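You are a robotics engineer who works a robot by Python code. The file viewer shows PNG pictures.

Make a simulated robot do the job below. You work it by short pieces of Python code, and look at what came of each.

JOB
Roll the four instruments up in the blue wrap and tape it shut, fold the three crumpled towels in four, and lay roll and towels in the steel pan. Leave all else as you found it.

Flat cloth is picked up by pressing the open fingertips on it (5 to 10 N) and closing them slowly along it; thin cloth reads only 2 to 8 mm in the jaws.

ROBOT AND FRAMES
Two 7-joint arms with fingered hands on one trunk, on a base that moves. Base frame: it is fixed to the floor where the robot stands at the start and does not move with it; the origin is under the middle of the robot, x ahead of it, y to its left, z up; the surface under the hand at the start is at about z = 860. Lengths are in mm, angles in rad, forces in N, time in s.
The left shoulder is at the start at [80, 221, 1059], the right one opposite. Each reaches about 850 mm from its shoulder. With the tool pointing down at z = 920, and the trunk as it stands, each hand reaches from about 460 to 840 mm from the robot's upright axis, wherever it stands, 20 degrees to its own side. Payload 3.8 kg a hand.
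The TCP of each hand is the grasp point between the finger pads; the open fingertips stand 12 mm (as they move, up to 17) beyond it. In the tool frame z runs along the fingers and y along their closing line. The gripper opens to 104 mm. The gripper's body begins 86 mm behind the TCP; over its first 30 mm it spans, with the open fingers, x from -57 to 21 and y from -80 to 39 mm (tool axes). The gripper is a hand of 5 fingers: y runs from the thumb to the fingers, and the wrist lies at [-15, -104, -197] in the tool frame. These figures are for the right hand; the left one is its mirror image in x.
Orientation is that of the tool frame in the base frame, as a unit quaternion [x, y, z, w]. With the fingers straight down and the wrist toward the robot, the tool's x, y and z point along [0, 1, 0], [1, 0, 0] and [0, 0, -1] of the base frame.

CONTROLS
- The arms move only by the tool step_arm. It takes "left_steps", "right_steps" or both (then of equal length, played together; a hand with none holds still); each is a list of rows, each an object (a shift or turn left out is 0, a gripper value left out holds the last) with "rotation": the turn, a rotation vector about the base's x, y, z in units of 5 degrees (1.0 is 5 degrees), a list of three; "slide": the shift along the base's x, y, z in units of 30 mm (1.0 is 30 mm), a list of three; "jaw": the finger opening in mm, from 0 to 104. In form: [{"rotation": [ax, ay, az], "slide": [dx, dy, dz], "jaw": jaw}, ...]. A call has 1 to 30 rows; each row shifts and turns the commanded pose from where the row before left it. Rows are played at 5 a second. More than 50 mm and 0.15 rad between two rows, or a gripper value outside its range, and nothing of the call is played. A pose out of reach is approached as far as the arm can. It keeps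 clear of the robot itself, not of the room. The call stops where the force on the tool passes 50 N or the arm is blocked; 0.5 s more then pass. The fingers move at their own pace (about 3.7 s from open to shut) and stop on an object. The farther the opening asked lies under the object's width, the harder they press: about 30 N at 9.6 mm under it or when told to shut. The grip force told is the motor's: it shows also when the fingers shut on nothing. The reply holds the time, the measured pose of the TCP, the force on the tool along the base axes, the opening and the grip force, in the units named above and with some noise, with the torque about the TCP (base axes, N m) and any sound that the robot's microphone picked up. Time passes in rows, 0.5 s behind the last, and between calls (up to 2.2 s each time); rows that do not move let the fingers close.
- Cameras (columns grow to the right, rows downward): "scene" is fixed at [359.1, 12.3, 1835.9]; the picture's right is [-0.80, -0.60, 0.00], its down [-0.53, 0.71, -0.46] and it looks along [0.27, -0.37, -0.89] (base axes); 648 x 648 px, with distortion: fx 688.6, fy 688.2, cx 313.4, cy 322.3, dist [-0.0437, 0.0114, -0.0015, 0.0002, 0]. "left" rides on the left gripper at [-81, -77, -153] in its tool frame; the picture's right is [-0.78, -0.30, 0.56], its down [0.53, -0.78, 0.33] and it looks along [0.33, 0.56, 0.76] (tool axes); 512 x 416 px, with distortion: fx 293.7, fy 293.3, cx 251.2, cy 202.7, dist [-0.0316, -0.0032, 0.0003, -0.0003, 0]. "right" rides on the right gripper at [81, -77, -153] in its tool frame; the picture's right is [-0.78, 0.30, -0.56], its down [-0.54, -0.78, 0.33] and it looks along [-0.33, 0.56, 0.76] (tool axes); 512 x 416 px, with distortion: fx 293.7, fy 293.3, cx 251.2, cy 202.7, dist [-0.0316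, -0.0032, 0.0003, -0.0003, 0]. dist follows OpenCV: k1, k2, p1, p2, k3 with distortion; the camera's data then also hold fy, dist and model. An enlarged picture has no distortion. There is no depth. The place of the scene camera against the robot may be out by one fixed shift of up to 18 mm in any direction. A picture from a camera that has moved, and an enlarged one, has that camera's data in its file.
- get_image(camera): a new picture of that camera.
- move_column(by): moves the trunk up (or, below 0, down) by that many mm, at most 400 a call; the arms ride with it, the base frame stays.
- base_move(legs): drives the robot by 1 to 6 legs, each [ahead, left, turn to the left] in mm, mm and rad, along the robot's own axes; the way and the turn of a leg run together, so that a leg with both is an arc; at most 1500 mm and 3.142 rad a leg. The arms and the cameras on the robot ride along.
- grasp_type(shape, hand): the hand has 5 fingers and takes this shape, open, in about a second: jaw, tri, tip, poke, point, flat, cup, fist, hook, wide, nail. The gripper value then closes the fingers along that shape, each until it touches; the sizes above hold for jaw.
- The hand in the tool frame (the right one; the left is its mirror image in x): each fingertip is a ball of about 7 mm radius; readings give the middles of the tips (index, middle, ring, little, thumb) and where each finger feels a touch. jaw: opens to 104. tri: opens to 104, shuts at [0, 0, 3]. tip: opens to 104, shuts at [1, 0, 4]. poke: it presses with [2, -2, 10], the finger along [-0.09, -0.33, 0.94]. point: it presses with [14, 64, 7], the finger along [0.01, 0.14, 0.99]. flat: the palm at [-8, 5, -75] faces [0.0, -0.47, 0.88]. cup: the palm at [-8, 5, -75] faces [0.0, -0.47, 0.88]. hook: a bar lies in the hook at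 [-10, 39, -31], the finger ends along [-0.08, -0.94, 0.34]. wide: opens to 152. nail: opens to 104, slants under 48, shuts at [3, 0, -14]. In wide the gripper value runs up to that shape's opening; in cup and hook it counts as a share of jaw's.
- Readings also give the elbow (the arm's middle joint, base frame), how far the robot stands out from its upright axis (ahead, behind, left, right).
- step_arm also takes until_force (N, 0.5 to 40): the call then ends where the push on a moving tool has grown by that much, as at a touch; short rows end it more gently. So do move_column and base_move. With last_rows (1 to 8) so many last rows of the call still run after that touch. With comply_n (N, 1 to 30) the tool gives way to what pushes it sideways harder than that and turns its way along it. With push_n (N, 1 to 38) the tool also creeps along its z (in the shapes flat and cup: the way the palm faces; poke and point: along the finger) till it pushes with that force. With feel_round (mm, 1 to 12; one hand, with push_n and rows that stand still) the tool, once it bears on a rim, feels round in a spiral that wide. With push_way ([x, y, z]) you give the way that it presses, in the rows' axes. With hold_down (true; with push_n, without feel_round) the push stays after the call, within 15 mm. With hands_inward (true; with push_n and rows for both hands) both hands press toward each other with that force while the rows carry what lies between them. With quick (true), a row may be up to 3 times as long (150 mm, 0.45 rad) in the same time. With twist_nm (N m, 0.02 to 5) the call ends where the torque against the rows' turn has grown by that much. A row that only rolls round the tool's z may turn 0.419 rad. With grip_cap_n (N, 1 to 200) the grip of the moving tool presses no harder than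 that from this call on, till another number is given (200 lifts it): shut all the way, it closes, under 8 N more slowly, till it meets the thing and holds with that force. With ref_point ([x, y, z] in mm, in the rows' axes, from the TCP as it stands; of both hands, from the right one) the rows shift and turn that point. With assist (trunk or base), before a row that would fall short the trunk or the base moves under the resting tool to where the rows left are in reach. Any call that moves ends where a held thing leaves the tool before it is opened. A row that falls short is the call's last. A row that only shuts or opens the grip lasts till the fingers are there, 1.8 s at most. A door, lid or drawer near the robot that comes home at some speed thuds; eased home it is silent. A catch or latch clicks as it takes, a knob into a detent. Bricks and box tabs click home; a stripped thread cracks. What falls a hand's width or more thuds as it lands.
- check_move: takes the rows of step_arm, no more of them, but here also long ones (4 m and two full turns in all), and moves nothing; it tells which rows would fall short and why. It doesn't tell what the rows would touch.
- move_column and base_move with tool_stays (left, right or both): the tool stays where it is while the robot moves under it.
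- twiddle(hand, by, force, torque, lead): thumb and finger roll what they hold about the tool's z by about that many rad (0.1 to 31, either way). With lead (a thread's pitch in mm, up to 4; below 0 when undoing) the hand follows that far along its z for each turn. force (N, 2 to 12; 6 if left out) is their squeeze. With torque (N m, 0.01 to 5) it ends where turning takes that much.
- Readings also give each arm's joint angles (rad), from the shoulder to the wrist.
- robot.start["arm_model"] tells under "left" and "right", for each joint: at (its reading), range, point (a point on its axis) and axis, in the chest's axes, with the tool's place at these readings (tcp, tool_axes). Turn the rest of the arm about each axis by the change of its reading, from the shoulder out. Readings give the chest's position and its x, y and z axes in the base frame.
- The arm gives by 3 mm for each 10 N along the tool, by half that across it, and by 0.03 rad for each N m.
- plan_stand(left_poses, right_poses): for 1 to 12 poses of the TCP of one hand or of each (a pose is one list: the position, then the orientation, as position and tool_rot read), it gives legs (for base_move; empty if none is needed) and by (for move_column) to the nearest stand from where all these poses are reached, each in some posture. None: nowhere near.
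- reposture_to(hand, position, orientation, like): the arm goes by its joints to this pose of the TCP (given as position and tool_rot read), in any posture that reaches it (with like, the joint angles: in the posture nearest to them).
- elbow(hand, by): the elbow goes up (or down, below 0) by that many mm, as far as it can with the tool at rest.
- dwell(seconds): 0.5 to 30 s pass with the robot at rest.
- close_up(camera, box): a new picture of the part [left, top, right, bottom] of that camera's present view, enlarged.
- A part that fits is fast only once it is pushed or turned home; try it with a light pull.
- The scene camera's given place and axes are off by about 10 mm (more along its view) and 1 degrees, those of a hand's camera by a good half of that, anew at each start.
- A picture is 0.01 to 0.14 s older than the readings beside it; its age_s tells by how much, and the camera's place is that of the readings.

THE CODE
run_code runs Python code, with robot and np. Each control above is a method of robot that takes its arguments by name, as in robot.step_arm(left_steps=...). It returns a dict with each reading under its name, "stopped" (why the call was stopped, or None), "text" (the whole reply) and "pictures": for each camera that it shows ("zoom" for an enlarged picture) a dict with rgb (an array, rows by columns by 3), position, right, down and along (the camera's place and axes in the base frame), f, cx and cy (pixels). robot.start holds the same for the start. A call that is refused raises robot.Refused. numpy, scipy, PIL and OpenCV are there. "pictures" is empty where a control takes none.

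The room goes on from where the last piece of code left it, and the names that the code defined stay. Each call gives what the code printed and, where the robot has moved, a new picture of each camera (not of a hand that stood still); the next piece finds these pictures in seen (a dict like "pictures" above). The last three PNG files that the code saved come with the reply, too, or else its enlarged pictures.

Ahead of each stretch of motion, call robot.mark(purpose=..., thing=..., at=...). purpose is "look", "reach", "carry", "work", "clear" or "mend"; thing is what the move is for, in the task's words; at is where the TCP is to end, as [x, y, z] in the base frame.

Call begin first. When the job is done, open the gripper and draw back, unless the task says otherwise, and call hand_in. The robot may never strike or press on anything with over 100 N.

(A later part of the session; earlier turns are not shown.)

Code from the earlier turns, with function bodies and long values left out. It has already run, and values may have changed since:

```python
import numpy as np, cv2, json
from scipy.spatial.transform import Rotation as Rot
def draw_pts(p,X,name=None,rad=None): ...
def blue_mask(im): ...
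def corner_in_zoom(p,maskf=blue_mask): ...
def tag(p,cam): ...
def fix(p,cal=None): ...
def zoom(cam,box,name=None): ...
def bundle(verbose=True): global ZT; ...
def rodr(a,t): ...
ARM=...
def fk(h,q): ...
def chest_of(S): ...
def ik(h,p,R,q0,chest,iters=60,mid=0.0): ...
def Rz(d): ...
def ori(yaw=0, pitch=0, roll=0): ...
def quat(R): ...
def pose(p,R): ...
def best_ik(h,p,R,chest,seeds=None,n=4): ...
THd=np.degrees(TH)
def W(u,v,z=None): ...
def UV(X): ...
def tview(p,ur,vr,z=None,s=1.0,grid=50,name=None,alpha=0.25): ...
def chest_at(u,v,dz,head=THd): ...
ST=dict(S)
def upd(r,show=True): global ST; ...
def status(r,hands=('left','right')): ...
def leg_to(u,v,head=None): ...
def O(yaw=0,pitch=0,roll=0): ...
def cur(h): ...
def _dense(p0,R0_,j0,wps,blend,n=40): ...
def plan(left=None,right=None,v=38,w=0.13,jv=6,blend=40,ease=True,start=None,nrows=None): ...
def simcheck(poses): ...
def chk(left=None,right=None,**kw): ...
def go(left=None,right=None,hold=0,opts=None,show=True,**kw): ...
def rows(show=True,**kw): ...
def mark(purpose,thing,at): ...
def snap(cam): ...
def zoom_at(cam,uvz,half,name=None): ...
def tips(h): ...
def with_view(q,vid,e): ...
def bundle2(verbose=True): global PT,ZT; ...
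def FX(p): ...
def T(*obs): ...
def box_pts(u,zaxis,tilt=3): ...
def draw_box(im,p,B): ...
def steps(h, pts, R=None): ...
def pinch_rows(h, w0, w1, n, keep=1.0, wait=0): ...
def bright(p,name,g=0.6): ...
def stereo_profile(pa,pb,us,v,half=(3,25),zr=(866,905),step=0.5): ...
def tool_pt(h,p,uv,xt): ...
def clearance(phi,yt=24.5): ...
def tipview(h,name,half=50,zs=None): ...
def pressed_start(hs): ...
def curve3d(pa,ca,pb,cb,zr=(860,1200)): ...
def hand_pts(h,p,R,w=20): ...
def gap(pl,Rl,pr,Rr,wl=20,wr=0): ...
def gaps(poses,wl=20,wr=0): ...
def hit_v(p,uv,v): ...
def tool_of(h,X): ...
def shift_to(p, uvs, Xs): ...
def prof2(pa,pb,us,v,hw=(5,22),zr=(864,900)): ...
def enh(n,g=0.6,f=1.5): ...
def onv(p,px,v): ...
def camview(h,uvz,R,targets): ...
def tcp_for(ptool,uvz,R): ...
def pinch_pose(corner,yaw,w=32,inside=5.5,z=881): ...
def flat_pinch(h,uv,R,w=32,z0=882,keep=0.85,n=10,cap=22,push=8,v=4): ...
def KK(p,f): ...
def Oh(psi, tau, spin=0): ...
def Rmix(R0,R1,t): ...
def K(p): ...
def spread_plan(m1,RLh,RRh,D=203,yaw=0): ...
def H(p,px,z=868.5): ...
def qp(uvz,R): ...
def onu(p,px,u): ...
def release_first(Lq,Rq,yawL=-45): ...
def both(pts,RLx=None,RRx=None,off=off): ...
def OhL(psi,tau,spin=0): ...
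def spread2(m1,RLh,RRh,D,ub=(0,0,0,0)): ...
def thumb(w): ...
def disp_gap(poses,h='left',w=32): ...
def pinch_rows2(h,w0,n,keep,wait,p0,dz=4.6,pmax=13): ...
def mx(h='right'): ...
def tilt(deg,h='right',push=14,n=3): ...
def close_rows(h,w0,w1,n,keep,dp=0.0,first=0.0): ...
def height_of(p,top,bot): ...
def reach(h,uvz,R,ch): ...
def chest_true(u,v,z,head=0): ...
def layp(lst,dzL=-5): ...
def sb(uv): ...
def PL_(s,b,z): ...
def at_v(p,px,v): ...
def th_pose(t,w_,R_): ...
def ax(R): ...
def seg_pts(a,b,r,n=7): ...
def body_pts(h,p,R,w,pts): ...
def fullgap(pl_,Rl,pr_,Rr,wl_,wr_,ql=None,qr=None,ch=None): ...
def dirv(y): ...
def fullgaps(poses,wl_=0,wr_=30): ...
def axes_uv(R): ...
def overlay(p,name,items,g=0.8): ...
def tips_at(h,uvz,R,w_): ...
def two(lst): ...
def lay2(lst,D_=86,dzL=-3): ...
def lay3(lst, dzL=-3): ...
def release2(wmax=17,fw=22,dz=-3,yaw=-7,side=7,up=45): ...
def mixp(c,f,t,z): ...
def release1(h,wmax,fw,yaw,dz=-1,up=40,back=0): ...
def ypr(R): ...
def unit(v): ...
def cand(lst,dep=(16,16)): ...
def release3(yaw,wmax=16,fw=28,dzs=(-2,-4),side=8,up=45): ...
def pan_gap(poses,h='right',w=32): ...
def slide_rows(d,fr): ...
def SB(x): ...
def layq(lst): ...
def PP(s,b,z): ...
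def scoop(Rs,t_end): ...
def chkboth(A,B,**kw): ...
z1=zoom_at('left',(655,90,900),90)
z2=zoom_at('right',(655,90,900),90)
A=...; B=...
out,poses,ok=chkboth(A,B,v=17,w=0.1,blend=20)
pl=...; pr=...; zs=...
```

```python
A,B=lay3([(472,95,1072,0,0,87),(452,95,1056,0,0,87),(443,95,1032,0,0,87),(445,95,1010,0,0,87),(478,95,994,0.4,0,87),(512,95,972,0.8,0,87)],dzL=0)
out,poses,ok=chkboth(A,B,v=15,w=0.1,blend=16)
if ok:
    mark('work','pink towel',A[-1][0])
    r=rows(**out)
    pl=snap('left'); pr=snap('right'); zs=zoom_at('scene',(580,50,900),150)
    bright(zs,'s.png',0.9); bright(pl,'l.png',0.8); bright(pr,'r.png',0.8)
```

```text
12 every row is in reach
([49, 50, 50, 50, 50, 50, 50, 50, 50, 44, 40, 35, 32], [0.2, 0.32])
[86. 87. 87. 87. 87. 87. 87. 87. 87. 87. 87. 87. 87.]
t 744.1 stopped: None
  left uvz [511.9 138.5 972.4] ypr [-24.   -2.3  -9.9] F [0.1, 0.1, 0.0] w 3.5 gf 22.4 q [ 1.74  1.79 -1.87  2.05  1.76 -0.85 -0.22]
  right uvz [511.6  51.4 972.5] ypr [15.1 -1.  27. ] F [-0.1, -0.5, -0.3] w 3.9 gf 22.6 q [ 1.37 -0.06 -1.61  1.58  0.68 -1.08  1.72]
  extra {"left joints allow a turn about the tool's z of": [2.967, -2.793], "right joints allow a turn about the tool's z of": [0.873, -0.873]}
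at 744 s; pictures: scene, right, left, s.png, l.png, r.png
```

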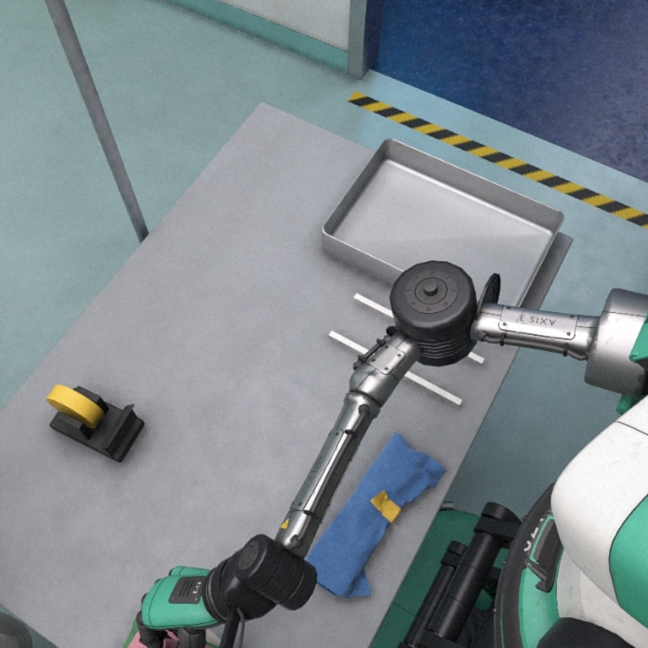

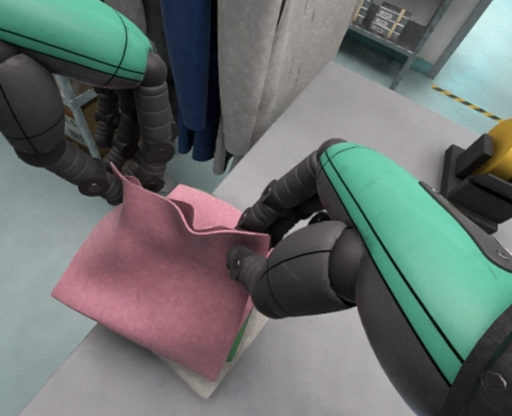

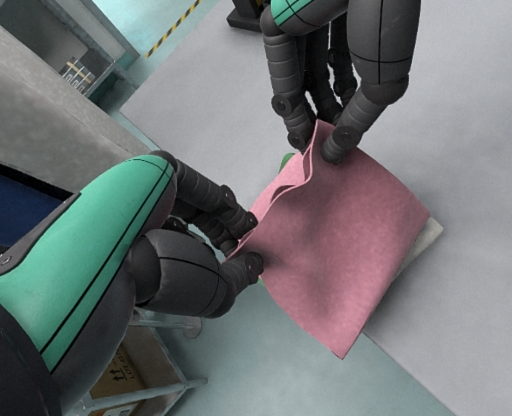

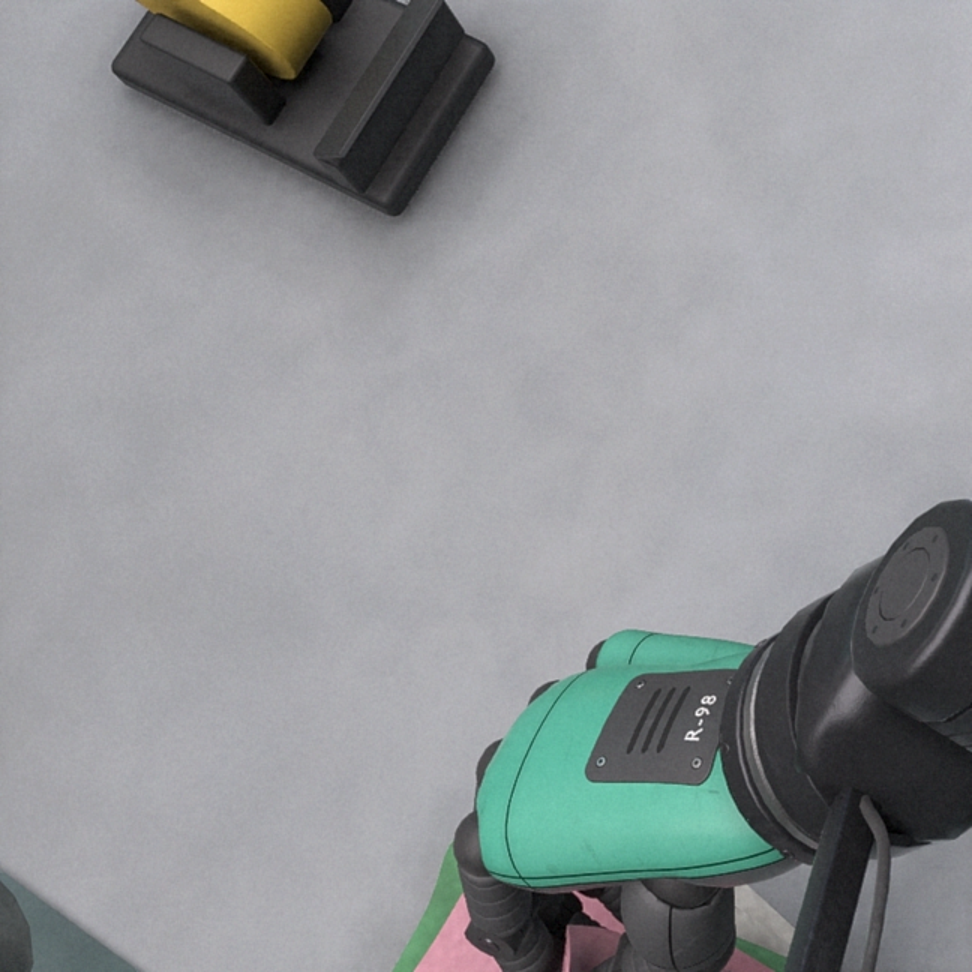

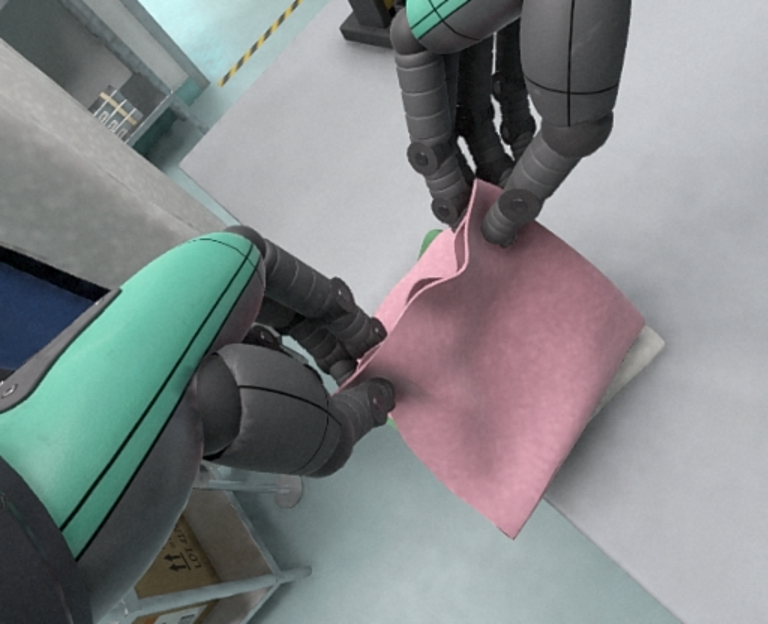

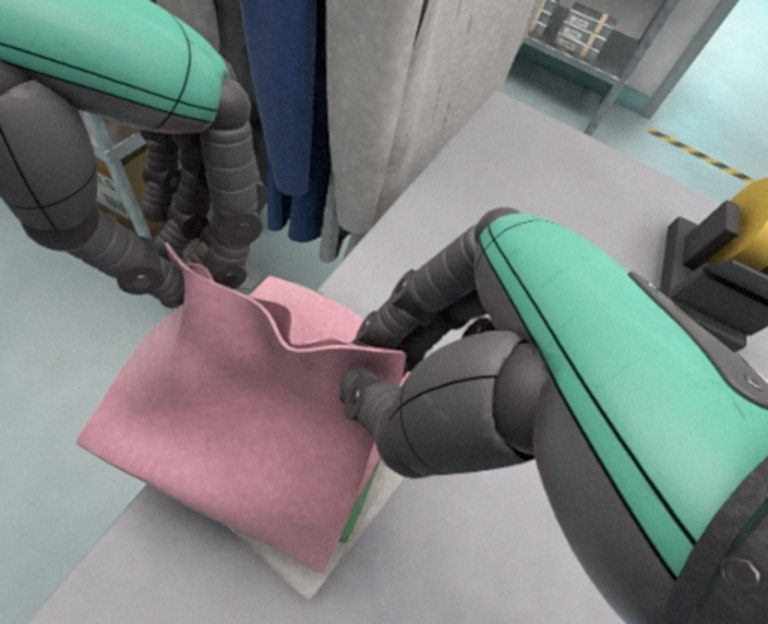

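```python
print('fold R',T((pl,K((646,322))),(pr,K((323,571)))))
print('fold L',T((pl,K((514,539))),(pr,K((77,441)))))
for z in [885,895,905]:
    print(z,'scene',[H(zs,K(p),z) for p in [(466,895),(415,968)]],'left',[H(pl,K(p),z) for p in [(445,232),(420,258),(372,315)]],'right',[H(pr,K(p),z) for p in [(270,276),(310,290),(360,318)]])
print(curve3d(pr,[K(p) for p in [(270,276),(310,290),(340,306),(360,318)]],pl,[K(p) for p in [(445,232),(420,258),(372,315),(340,355)]],zr=(860,940)))
print('TR',T((pl,K((476,179))),(pr,K((405,352)))),'TL',T((pl,K((338,388))),(pr,K((165,243)))))
```

```text
fold R (array([456.5,  22.3, 889.3]), array([3.5, 3.5]))
fold L (array([435.1, 147.2, 924.7]), array([4.5, 4.5]))
885 scene [array([588.4,  56.2]), array([589.1,  81.4])] left [array([597.2,  38.2]), array([598.6,  63.7]), array([597.4, 116.4])] right [array([574.7, 157.7]), array([582.8, 129.2]), array([585.8,  89.1])]
895 scene [array([586. ,  55.5]), array([586.7,  80.4])] left [array([590.6,  41.2]), array([591.9,  65.7]), array([590.7, 116.4])] right [array([569.7, 152.8]), array([577.5, 125.3]), array([580.4,  86.8])]
905 scene [array([583.6,  54.7]), array([584.4,  79.4])] left [array([583.9,  44.2]), array([585.2,  67.8]), array([584.1, 116.4])] right [array([564.7, 147.8]), array([572.1, 121.4]), array([575. ,  84.5])]
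[[547.5 130.6 939.5  13.3]
 [553.8 108.  939.5   7.6]
 [555.7  89.2 939.5   6.1]
 [556.2  76.5 939.5   5.9]]
TR (array([529.9,  42.9, 990.5]), array([2.8, 2.8])) TL (array([507.5, 144.2, 999.4]), array([3.2, 3.2]))
at 744 s; pictures: none, as the robot has not moved
```

```python
A,B=lay3([(536,96,950,1,3,87),(551,96,928,1,5,87),(556,96,914,1,6,87)],dzL=1)
out,poses,ok=chkboth(A,B,v=13,w=0.1,blend=12)
if ok:
    mark('work','pink towel',A[-1][0])
    r=rows(**out)
    pl=snap('left'); pr=snap('right'); zs=zoom_at('scene',(580,50,900),150)
    bright(zs,'s.png',0.9); bright(pl,'l.png',0.8); bright(pr,'r.png',0.8)
```

```text
7 every row is in reach
([34, 32, 29, 26, 25, 25, 25, 25], [0.46, 0.29])
[87. 87. 87. 87. 87. 87. 87. 87.]
t 745.9 stopped: None
  left uvz [551.4 139.  914.7] ypr [-18.   -3.6  -9.7] F [-0.1, 0.4, -0.4] w 3.5 gf 22.2 q [ 1.65  1.61 -1.94  1.91  1.66 -0.66 -0.06]
  right uvz [560.1  52.7 913.3] ypr [22. -3. 25.] F [-0.6, -0.4, -0.1] w 3.9 gf 21.5 q [ 1.27 -0.11 -1.6   1.27  0.81 -0.87  1.35]
  extra {"left joints allow a turn about the tool's z of": [2.793, -2.967], "right joints allow a turn about the tool's z of": [0.698, -0.524]}
at 746 s; pictures: scene, right, left, s.png, l.png, r.png
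```

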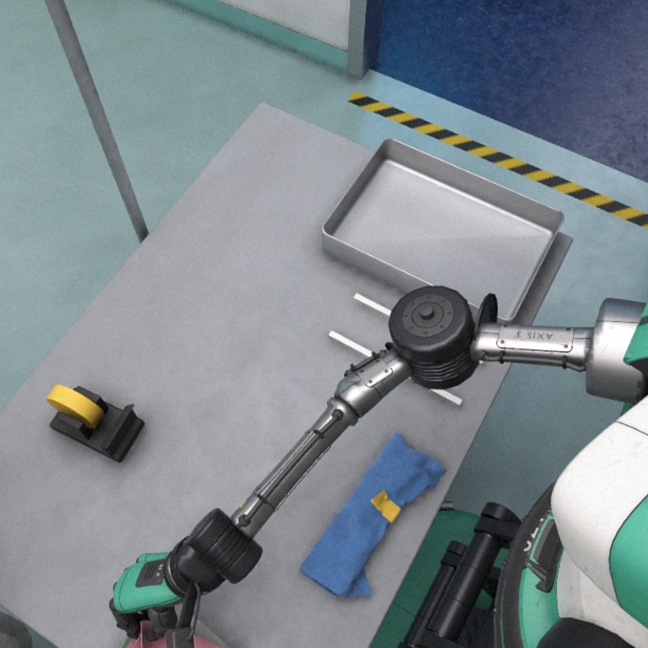

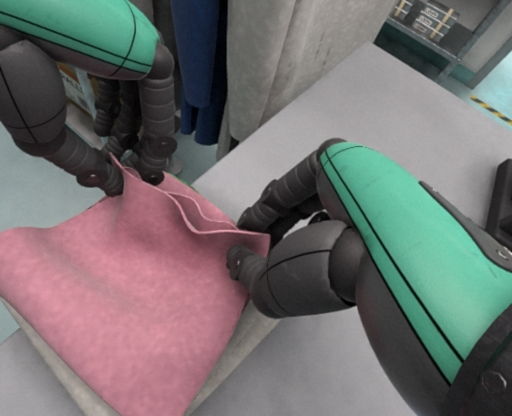

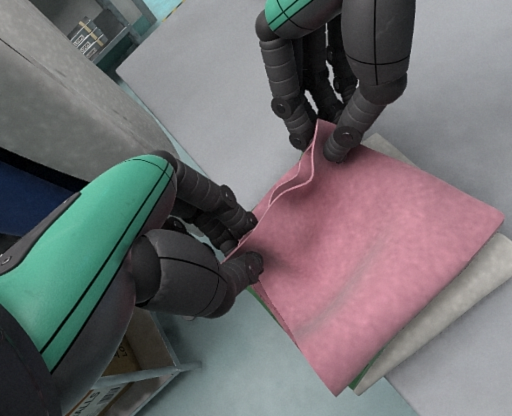

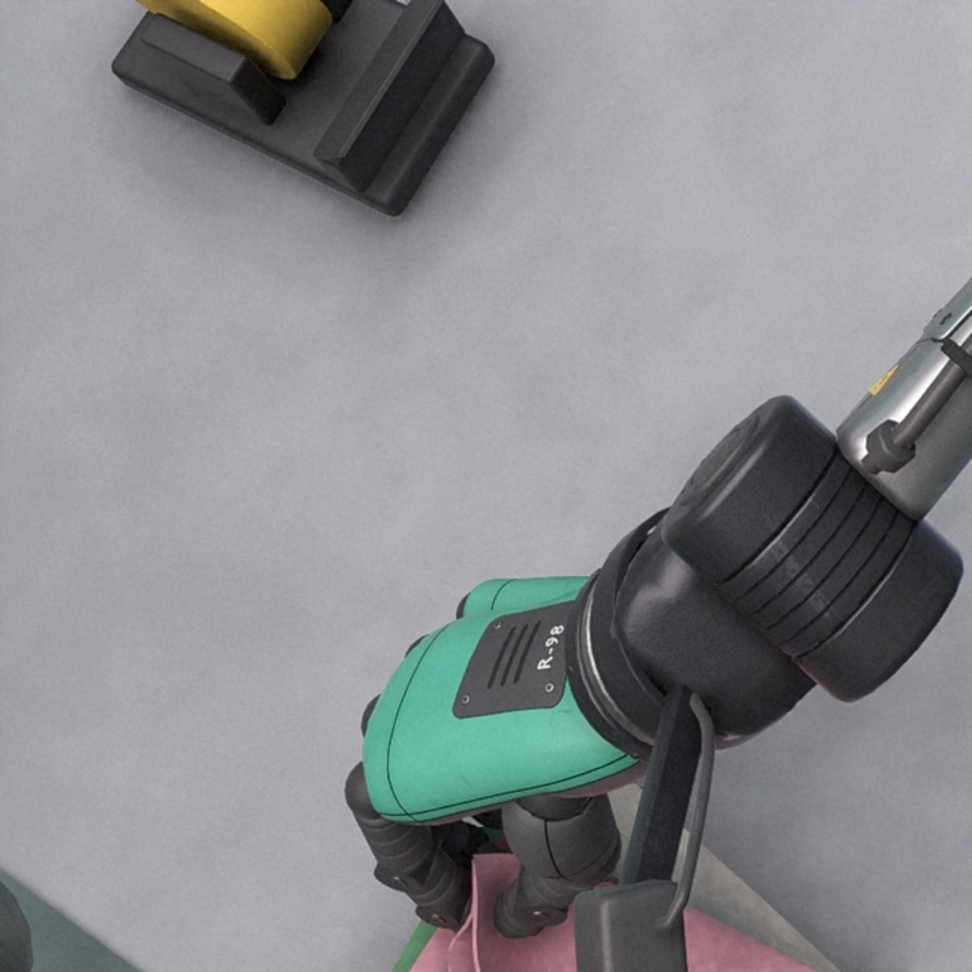

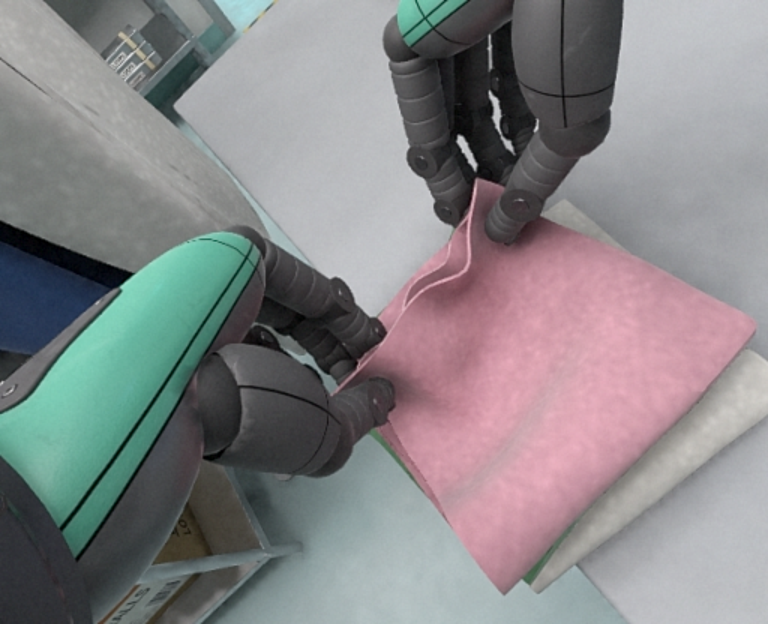

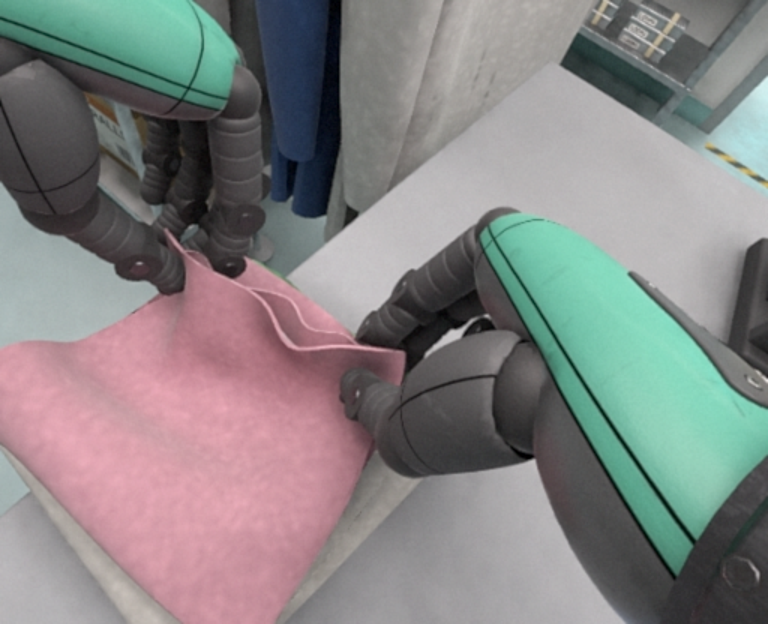

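```python
print(H(pl,K((757,325)),890),H(pl,K((503,596)),915))
P=release3(6,dzs=(-3,-4))
sl=steps('left',P['left']); sr=steps('right',P['right'])
txt=robot.check_move(left_steps=sl,right_steps=sr)['text'].split('\nleft fingertips')[0]; print(txt[:300])
if 'every row' in txt:
    mark('clear','pink towel',P['left'][-1][0])
    r=rows(left_steps=sl,right_steps=sr)
    pl=snap('left'); pr=snap('right'); zs=zoom_at('scene',(560,50,900),150)
    bright(zs,'s.png',0.9); bright(pl,'l.png',0.8); bright(pr,'r.png',0.8)
```

```text
[473.1  15.2] [465.7 148.9]
[24, 25, 26, 29, 34, 39, 42, 50, 61, 70]
every row is in reach
t 748.3 stopped: None
  left uvz [589.7 166.  956.9] ypr [-18.   -3.6  -9.7] F [0.3, 0.4, -0.4] w 17.6 gf 0.1 q [ 1.69  1.53 -1.85  1.75  1.79 -0.79 -0.16]
  right uvz [604.   33.7 954.8] ypr [21.9 -2.9 24.8] F [-0.5, -0.5, -0.3] w 17.2 gf 0.0 q [ 1.35 -0.08 -1.53  1.22  0.96 -0.88  1.2 ]
  extra {"left joints allow a turn about the tool's z of": [2.618, -3.316], "right joints allow a turn about the tool's z of": [0.873, -1.222]}
at 748 s; pictures: scene, right, left, s.png, l.png, r.png
```

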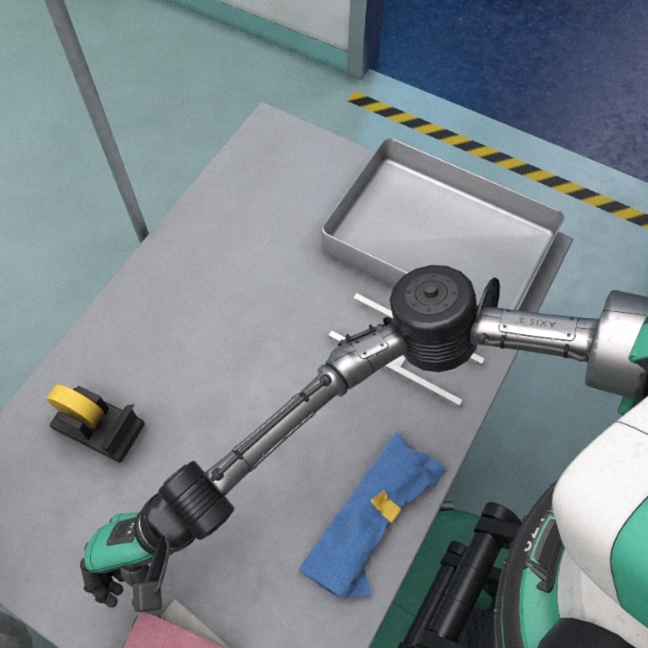

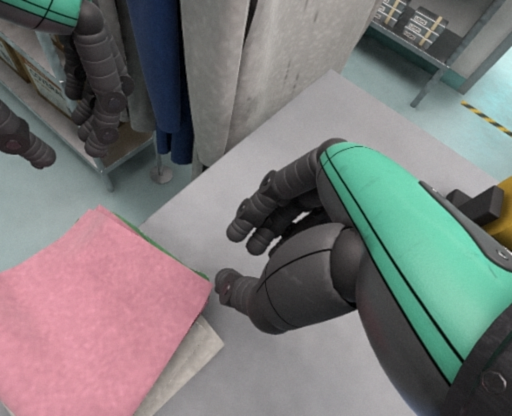

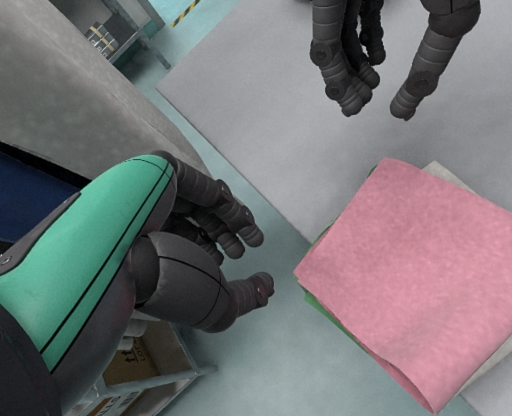

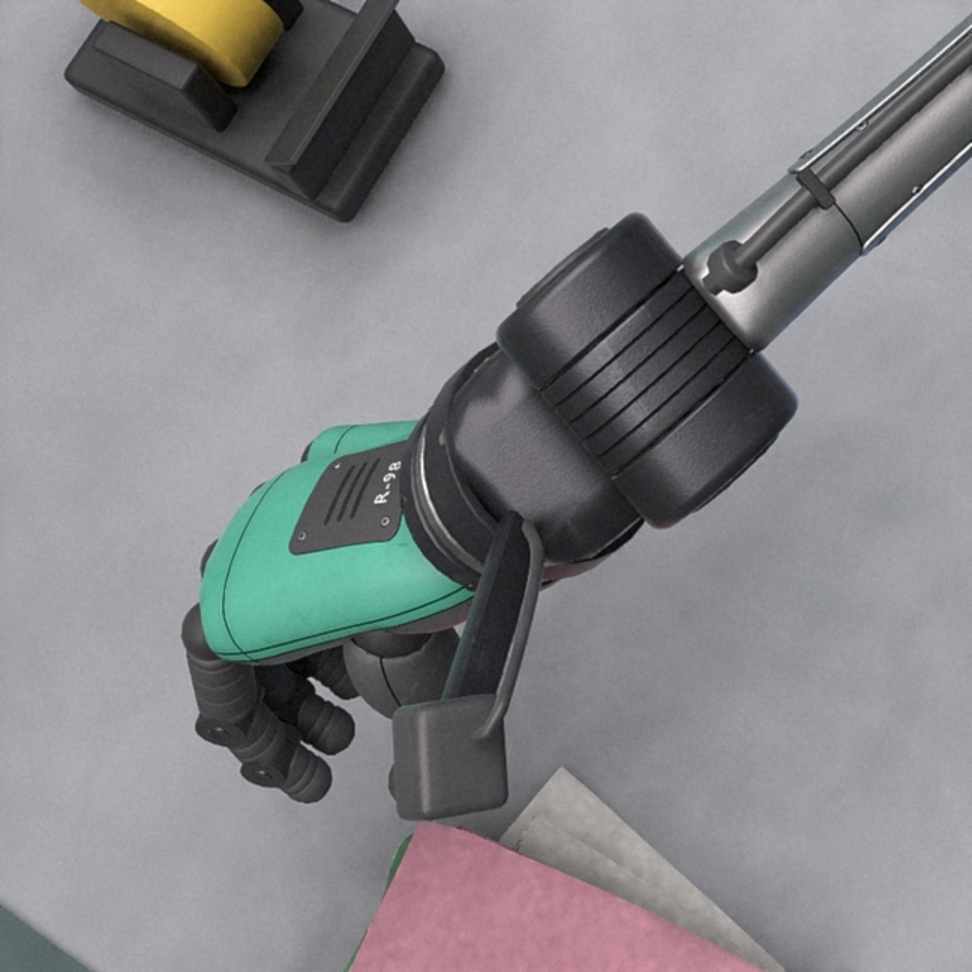

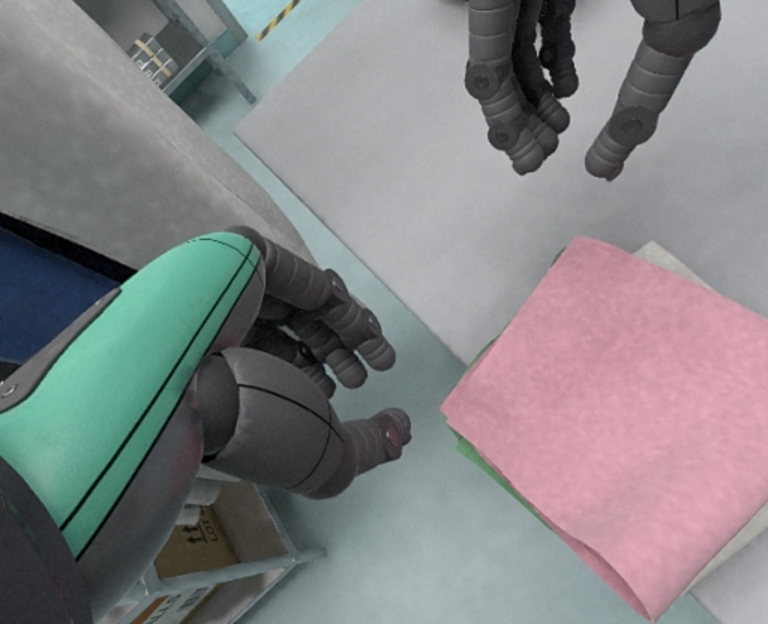

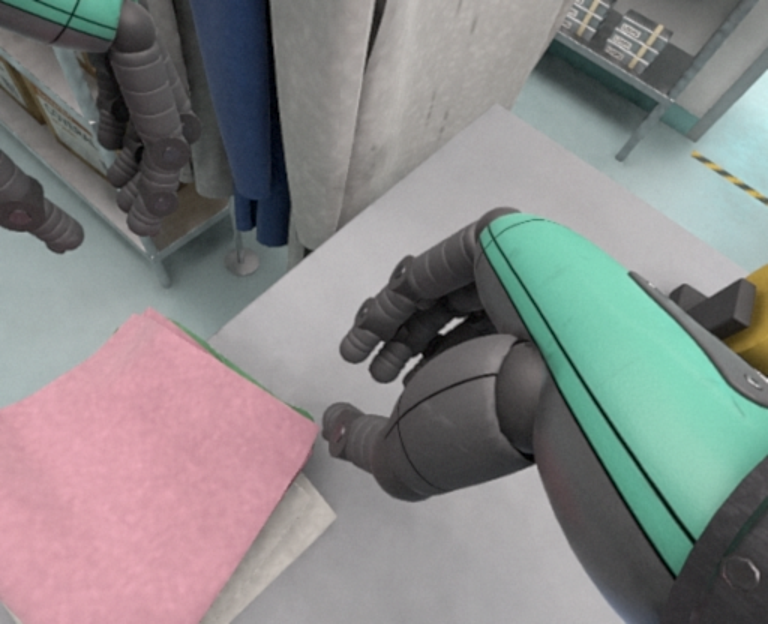

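```python
z1=zoom('scene',[285,425,465,605]); z2=zoom('scene',[310,110,590,390])
bright(z1,'a.png',0.8); bright(z2,'b.png',0.9)
```

```text
at 748 s; pictures: a.png, b.png
```

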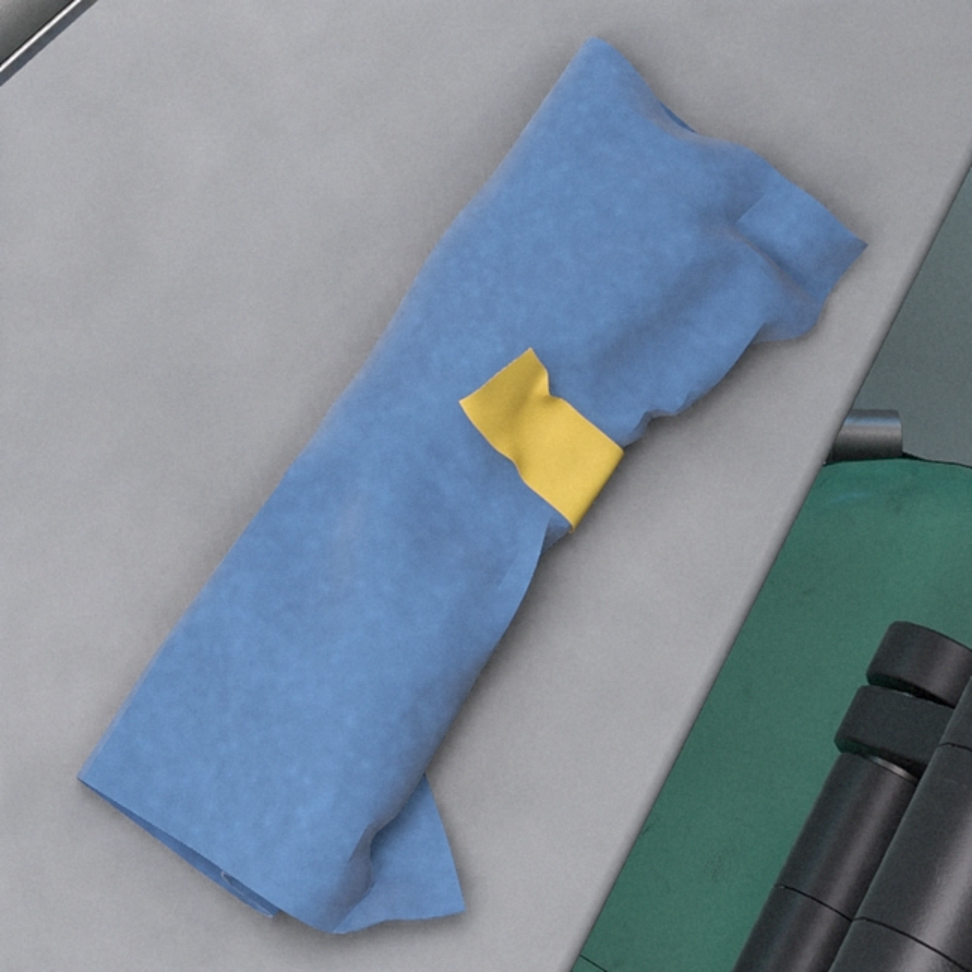

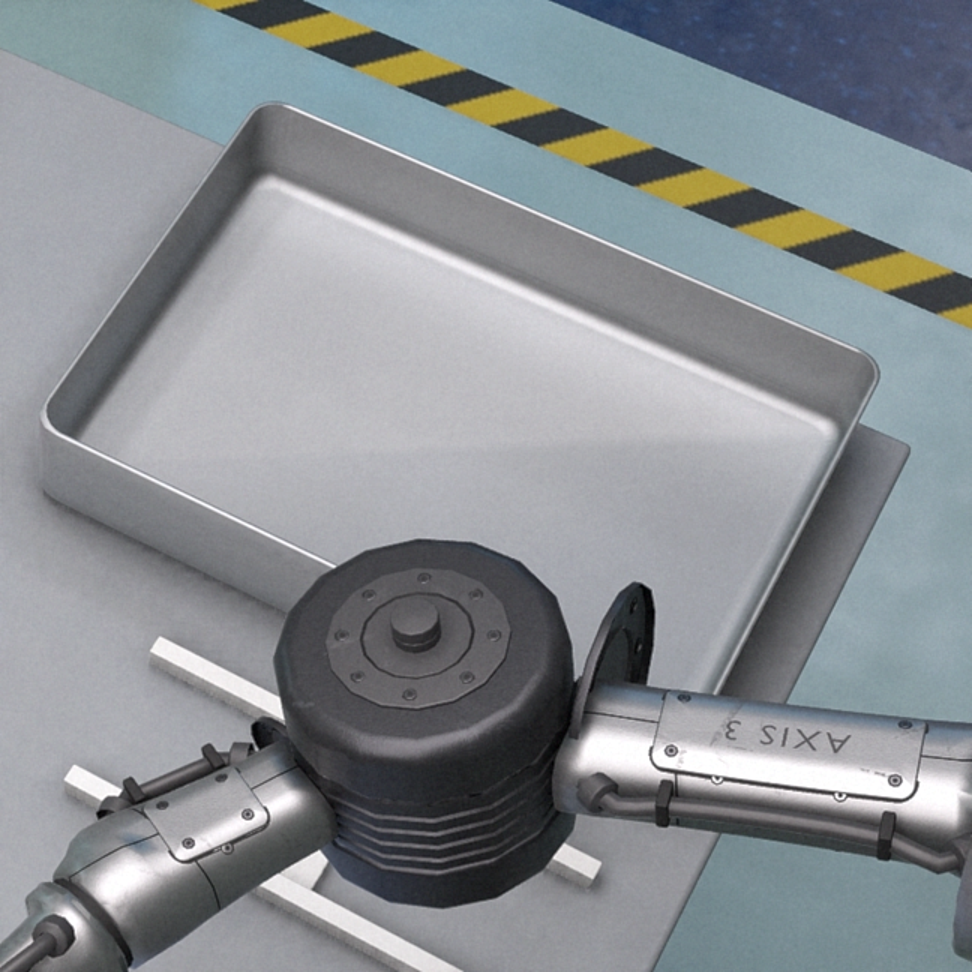

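```python
tview(z1,(320,480),(-380,-80),z=880,s=3,grid=20,name='a.png')
for nm,pts in [('far',[(55,395),(150,265),(245,118)]),('right',[(295,108),(580,228),(860,352)]),('near',[(875,390),(800,545),(730,690)]),('left',[(60,436),(200,505),(330,568)])]:
    print(nm,'rim930',[H(z2,K(p),930) for p in pts],'rim925',[H(z2,K(p),925) for p in pts])
print('left foot',[H(z2,K(p),867) for p in [(60,505),(170,560),(283,615)]])
print('floor right',[H(z2,K(p),870) for p in [(285,182),(560,305),(828,425)]],'floor far',[H(z2,K(p),870) for p in [(250,190),(100,410)]],'floor near',[H(z2,K(p),870) for p in [(832,450),(715,675)]])
print('table corner',H(z2,K((908,447)),866.5))
```

```text
far rim930 [array([ 693.3, -590.4]), array([ 693.2, -680.8]), array([ 698.5, -787.1])] rim925 [array([ 695.1, -593.6]), array([ 695. , -684.5]), array([ 700.3, -791.3])]
right rim930 [array([ 679.9, -805.9]), array([ 523.5, -809.1]), array([ 377.7, -808.7])] rim925 [array([ 681.7, -810.2]), array([ 524.4, -813.5]), array([ 377.8, -813.1])]
near rim930 [array([ 363.3, -791.5]), array([ 360.3, -692.7]), array([ 357.6, -606.5])] rim925 [array([ 363.3, -795.7]), array([ 360.3, -696.4]), array([ 357.6, -609.8])]
left rim930 [array([ 679.3, -571.5]), array([ 604.5, -571.5]), array([ 537.5, -572. ])] rim925 [array([ 681.1, -574.5]), array([ 605.9, -574.5]), array([ 538.5, -575.1])]
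left foot [array([ 680.3, -574.5]), array([ 618.3, -574.6]), array([ 556.7, -575.4])]
floor right [array([ 681.2, -809.6]), array([ 521.7, -810. ]), array([ 375.5, -810.4])] floor far [array([ 694.5, -795.3]), array([ 691.1, -631.9])] floor near [array([ 368.1, -797.3]), array([ 366.6, -649.2])]
table corner [ 336.5 -821.2]
at 748 s; pictures: a.png
```

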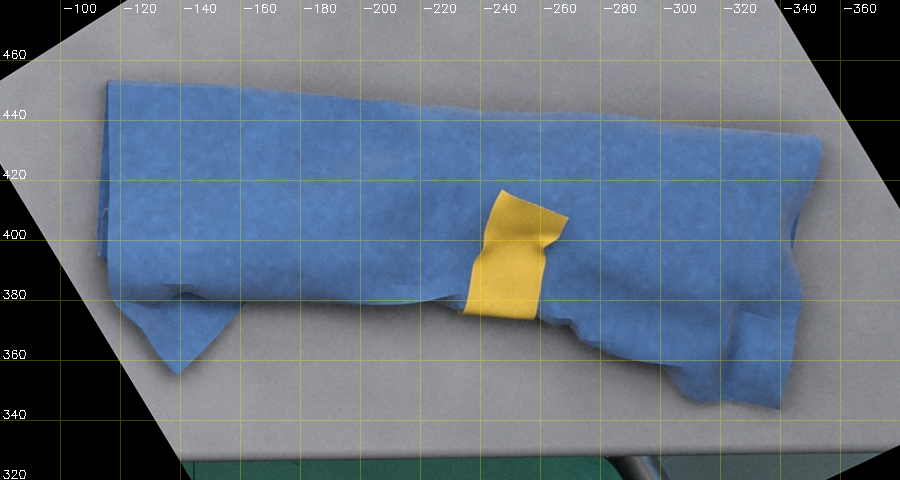

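```python
print({k:ST[k] for k in ST if 'stands' in k or 'robot' in k or 'chest' in k})
ch0=chest_of(ST)
print('roll pick',[(pt,reach('right',(408,-250,880),O(-4.5,pt),ch0)) for pt in (-10,0,8)])
for yw in (-70,-80,-90):
    print('roll lay',yw,[(u,pt,reach('right',(u,-755,882),O(yw,pt),ch0)) for u in (480,520) for pt in (-10,0)])
for yw in (-50,-60,-70,-80):
    print('stack pick',yw,[(pt,reach('left',(505,135,880),O(yw,pt),ch0)) for pt in (40,48,56)])
```

```text
{'robot x, y, heading': [151.4, -220.3, 0.086], 'stands out': [540.0, 370.0, 570.0, 340.0], 'chest position': [139.2, -219.7, 1236.2], 'chest axes': [[0.9943, 0.088, -0.06], [-0.0882, 0.9961, -0.0002], [0.0598, 0.0055, 0.9982]]}
roll pick [(-10, (0.17, 298)), (0, (0.14, 288)), (8, (0.13, 287))]
roll lay -70 [(480, -10, (0.57, 399)), (480, 0, (0.47, 376)), (520, -10, (0.69, 428)), (520, 0, (0.6, 406))]
roll lay -80 [(480, -10, (0.58, 403)), (480, 0, (0.51, 384)), (520, -10, (0.72, 433)), (520, 0, (0.64, 415))]
roll lay -90 [(480, -10, (0.61, 409)), (480, 0, (0.55, 396)), (520, -10, (0.64, 440)), (520, 0, (0.52, 427))]
stack pick -50 [(40, (0.63, 470)), (48, (0.67, 489)), (56, (0.75, 510))]
stack pick -60 [(40, (0.75, 497)), (48, (0.74, 517)), (56, (0.62, 537))]
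stack pick -70 [(40, (0.68, 524)), (48, (0.56, 544)), (56, (0.43, 563))]
stack pick -80 [(40, (0.48, 548)), (48, (0.38, 569)), (56, (0.24, 588))]
at 748 s; pictures: none, as the robot has not moved
```

```python
def ch_at(u,v,head,dz=0):
    x,y,a=ST['robot x, y, heading']; p,R=chest_of(ST); Rr=Rz(head+THd-np.degrees(a))
    q=Rr@(p-np.array([x,y,0])); return (W(u,v,0)+q+[0,0,dz],Rr@R)
print(UV(np.array([151.4,-220.3,0])))
for (bu,bv_,hd) in [(132,-420,0),(132,-420,-20),(132,-420,-35),(100,-480,-20)]:
    ch=ch_at(bu,bv_,hd)
    for yw in (0,15):
        print((bu,bv_,hd),yw,[(u,z,pt,reach('left',(u,-655,z),O(yw,pt),ch)) for u,z,pt in [(650,1020,20),(600,950,25),(550,890,30),(550,885,44)]])
print(robot.plan_stand(left_poses=[list(W(u,-655,z))+list(Rot.from_matrix(O(15,pt)).as_quat()) for u,z,pt in [(650,1020,20),(600,950,25),(550,885,40)]]))
```

```text
[ 131.82644862 -232.54211972    0.        ]
(132, -420, 0) 0 [(650, 1020, 20, (0.08, 553)), (600, 950, 25, (0.1, 536)), (550, 890, 30, (0.09, 536)), (550, 885, 44, (0.07, 553))]
(132, -420, 0) 15 [(650, 1020, 20, (-54.32, 589)), (600, 950, 25, (-48.56, 576)), (550, 890, 30, (-43.45, 578)), (550, 885, 44, (-64.44, 599))]
(132, -420, -20) 0 [(650, 1020, 20, (0.36, 493)), (600, 950, 25, (0.26, 484)), (550, 890, 30, (0.29, 493)), (550, 885, 44, (0.31, 515))]
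(132, -420, -20) 15 [(650, 1020, 20, (0.23, 532)), (600, 950, 25, (0.13, 525)), (550, 890, 30, (0.09, 536)), (550, 885, 44, (0.08, 562))]
(132, -420, -35) 0 [(650, 1020, 20, (0.31, 441)), (600, 950, 25, (0.33, 438)), (550, 890, 30, (0.3, 454)), (550, 885, 44, (0.41, 480))]
(132, -420, -35) 15 [(650, 1020, 20, (0.19, 480)), (600, 950, 25, (0.2, 480)), (550, 890, 30, (0.18, 498)), (550, 885, 44, (0.18, 526))]
(100, -480, -20) 0 [(650, 1020, 20, (0.4, 462)), (600, 950, 25, (0.35, 448)), (550, 890, 30, (0.33, 454)), (550, 885, 44, (0.49, 476))]
(100, -480, -20) 15 [(650, 1020, 20, (0.25, 498)), (600, 950, 25, (0.24, 487)), (550, 890, 30, (0.23, 494)), (550, 885, 44, (0.26, 520))]
{'stopped': None, 'text': 'legs: [[-75.0, -375.0, 0.0]]\nby: -200.0', 'legs': [[-75.0, -375.0, 0.0]], 'by': -200.0, 'pictures': {}}
at 748 s; pictures: scene
```

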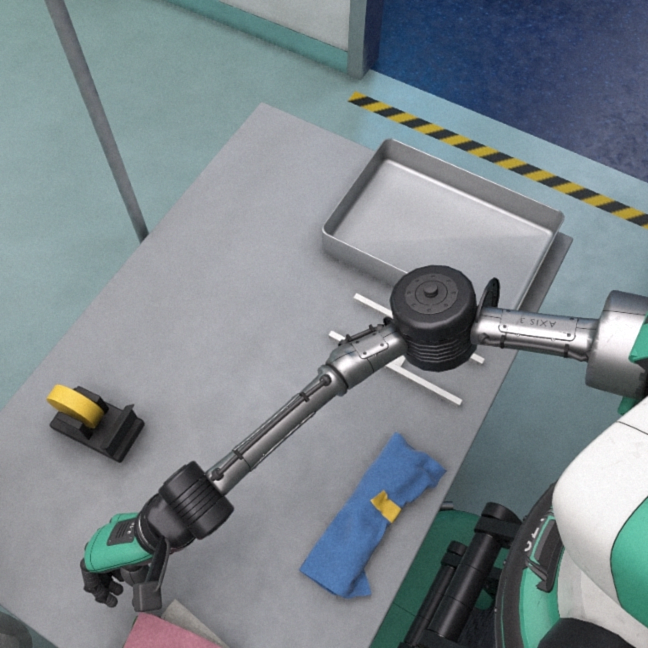

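```python
RP=O(-4.5,0); RK=O(-72,46)
A=[((575,215,960),O(-35,14,-4),35),((530,238,935),O(-58,34),55),((498,228,892),RK,70)]
B=[((545,-60,985),O(14,0,16),45),((450,-200,985),O(2,0,5),75),((409,-249,935),RP,92)]
out,poses=plan(A,B,v=32,w=0.11,jv=5.5,blend=35)
txt=robot.check_move(**out)['text'].split('\nleft fingertips')[0]; print(len(out['left_steps']),txt[:400])
g=fullgaps(poses,50,60); print(g)
P_,Rs_=poses['left']; print([tips_at('left',UV(P_[i]),Rs_[i].as_matrix(),w_)[[0,3]].round().tolist() for i,w_ in zip(range(0,len(P_),3),np.linspace(18,70,len(range(0,len(P_),3))))])
if 'every row' in txt and min(g[0])>15:
    mark('reach','roll',(409,-249,879))
    r=rows(**out)
    pl=snap('left'); pr=snap('right'); zk=zoom_at('left',(510,150,890),75)
    bright(zk,'k.png',0.75); bright(pr,'r.png',0.8)
```

```text
15 left hand would fall short: row 10, 11, 12, 13, 14, 15 (row 10: joint 3, 5 at its end (1 is at the shoulder); short by 5.0 mm and 0.052 rad; another posture of the arm reaches the last pose; with assist the robot looks for a place from which the rows are in reach)
([70, 83, 110, 139, 168, 193, 218, 251, 283, 314, 344, 373, 385, 390, 394, 396], [-118.5, 0.05])
[[[603.0, 155.0, 953.0], [574.0, 171.0, 955.0]], [[599.0, 174.0, 957.0], [563.0, 198.0, 954.0]], [[588.0, 192.0, 960.0], [550.0, 227.0, 947.0]], [[565.0, 202.0, 956.0], [530.0, 248.0, 929.0]], [[534.0, 204.0, 945.0], [510.0, 259.0, 901.0]], [[502.0, 196.0, 920.0], [489.0, 254.0, 860.0]]]
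at 748 s; pictures: scene
```

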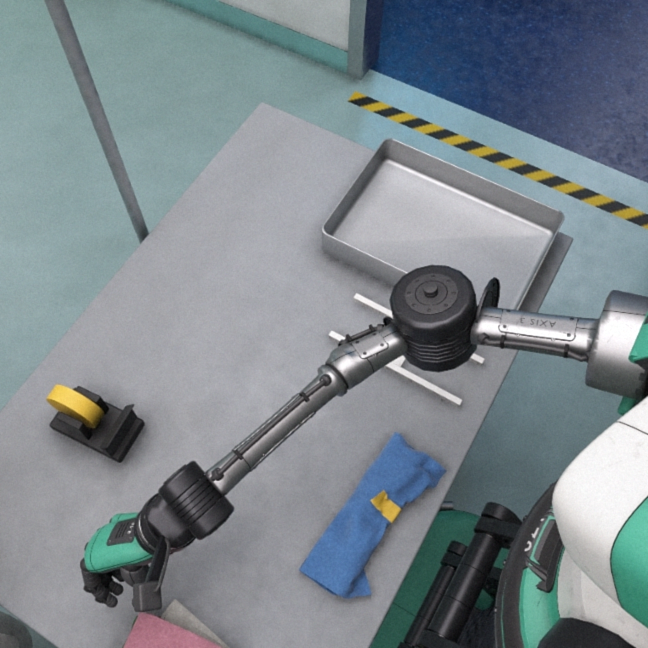

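```python
for nm,A in [('a',[((590,205,955),O(-26,16,-4),35),((555,228,935),O(-40,40),55),((500,222,892),O(-62,46),70)]),
             ('b',[((590,205,955),O(-26,16,-4),35),((555,228,935),O(-40,42),55),((502,224,892),O(-70,46),70)]),
             ('c',[((585,205,960),O(-22,22,-4),35),((550,225,940),O(-34,48),55),((502,224,892),O(-70,46),70)]),
             ('d',[((600,200,945),O(-28,15,0),35),((590,215,925),O(-44,42),55),((502,224,892),O(-70,46),70)]),
             ('e',[((590,205,955),O(-26,16,-4),35),((555,228,935),O(-40,40),55),((492,216,892),O(-55,46),70)])]:
    out,poses=plan(A,None,v=32,w=0.11,jv=5.5,blend=35)
    print(nm,len(out['left_steps']),robot.check_move(**out)['text'].split('\nleft fingertips')[0][:260])
```

```text
a 13 left hand would fall short: row 8, 9, 10, 11, 12, 13 (row 8: joint 3, 5 at its end (1 is at the shoulder); short by 7.0 mm and 0.07 rad; another posture of the arm reaches the last pose; with assist the robot looks for a place from which the rows are in reach)
b 14 left hand would fall short: row 8, 9, 10, 11, 12, 13, 14 (row 8: joint 3, 5 at its end (1 is at the shoulder); short by 11.0 mm and 0.105 rad; another posture of the arm reaches the last pose; with assist the robot looks for a place from which the rows are in 
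c 16 left hand would fall short: row 9, 10, 11, 12, 13, 14, 15, 16 (row 9: joint 3, 5 at its end (1 is at the shoulder); short by 9.0 mm and 0.087 rad; another posture of the arm reaches the last pose; with assist the robot looks for a place from which the rows are
d 14 left hand would fall short: row 7, 8, 9, 10, 11, 12, 13 (row 7: joint 5 at its end (1 is at the shoulder); short by 4.0 mm and 0.087 rad; another posture of the arm reaches the last pose; with assist the robot looks for a place from which the rows are in reach
e 12 left hand would fall short: row 8, 9, 10, 11, 12 (row 8: joint 3, 5 at its end (1 is at the shoulder); short by 8.0 mm and 0.087 rad; another posture of the arm reaches the last pose; with assist the robot looks for a place from which the rows are in reach)
at 748 s; pictures: scene
```

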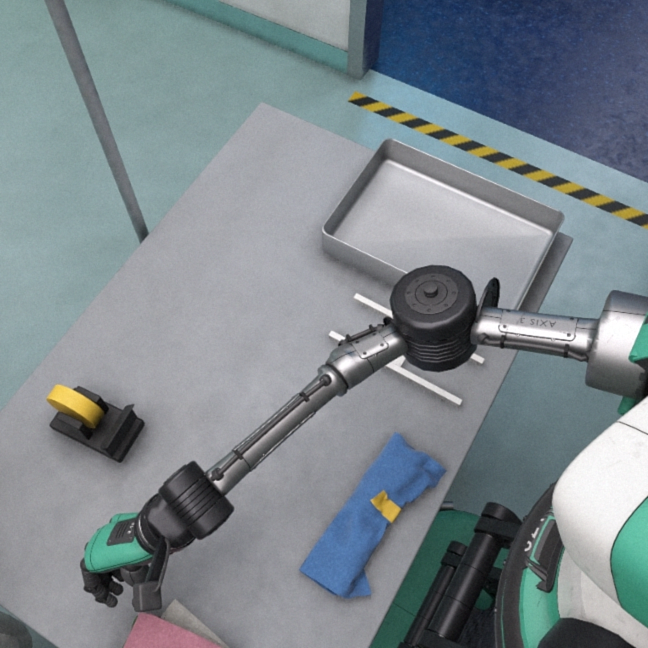

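```python
print(np.round(ARM['left']['rg'],2).tolist(), ST['left_joint angles'], UV(np.array(ST['left_elbow'])) if 'left_elbow' in ST else '')
for nm,A,kw in [('f',[((635,175,945),O(-25,10),24),((620,195,935),O(-42,35),34),((590,212,905),O(-50,48),50),((502,224,892),O(-70,46),70)],dict(v=30,w=0.12)),
             ('g',[((605,190,950),O(-20,14),24),((600,200,935),O(-32,36),34),((570,215,910),O(-45,48),50),((502,224,892),O(-70,46),70)],dict(v=20,w=0.07)),
             ('h',[((590,195,955),O(-10,15),24),((570,205,940),O(-10,45),34),((540,215,915),O(-35,50),50),((502,224,892),O(-70,46),70)],dict(v=30,w=0.11))]:
    out,poses=plan(A,None,jv=5.5,blend=35,**kw)
    n=len(out['left_steps'])
    print(nm,n,robot.check_move(**out)['text'].split('\nleft fingertips')[0][:260] if n<=30 else '')
for pose in [((502,224,892),O(-70,46)),((505,135,880),O(-70,46))]:
    sc,q,pts=best_ik('left',W(*pose[0]),pose[1],ch0,seeds=[np.array([0.17,0.87,0.06,1.0,2.41,-1.34,-1.77])],n=4); print(sc,q.round(2),UV(np.array(pts)).round()[[1,3,5]])
```

```text
[[-1.15, 2.97], [-0.4, 2.57], [-2.57, 2.57], [0.03, 2.51], [-2.86, 2.86], [-2.01, 2.01], [-3.0, 3.0]] [1.686, 1.532, -1.848, 1.752, 1.794, -0.792, -0.162] [ 198.07282418  280.85650486 1228.        ]
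f 15 every row is in reach
g 23 left hand would fall short: row 11, 12, 13, 14, 15, 16, 18 (row 11: joint 3, 5 at its end (1 is at the shoulder); short by 4.0 mm and 0.07 rad; another posture of the arm reaches the last pose; with assist the robot looks for a place from which the rows are in
h 20 every row is in reach
0.2982836596865377 [ 0.3   1.14 -0.54  0.8  -0.35  1.71  1.06] [[ 159.  -10. 1234.]
 [ 215.  250. 1108.]
 [ 443.  431.  954.]]
0.585900747291233 [-0.08  1.08 -0.16  1.24 -0.47  1.42  1.15] [[ 159.  -10. 1234.]
 [ 167.  245. 1089.]
 [ 446.  342.  942.]]
at 748 s; pictures: scene
```

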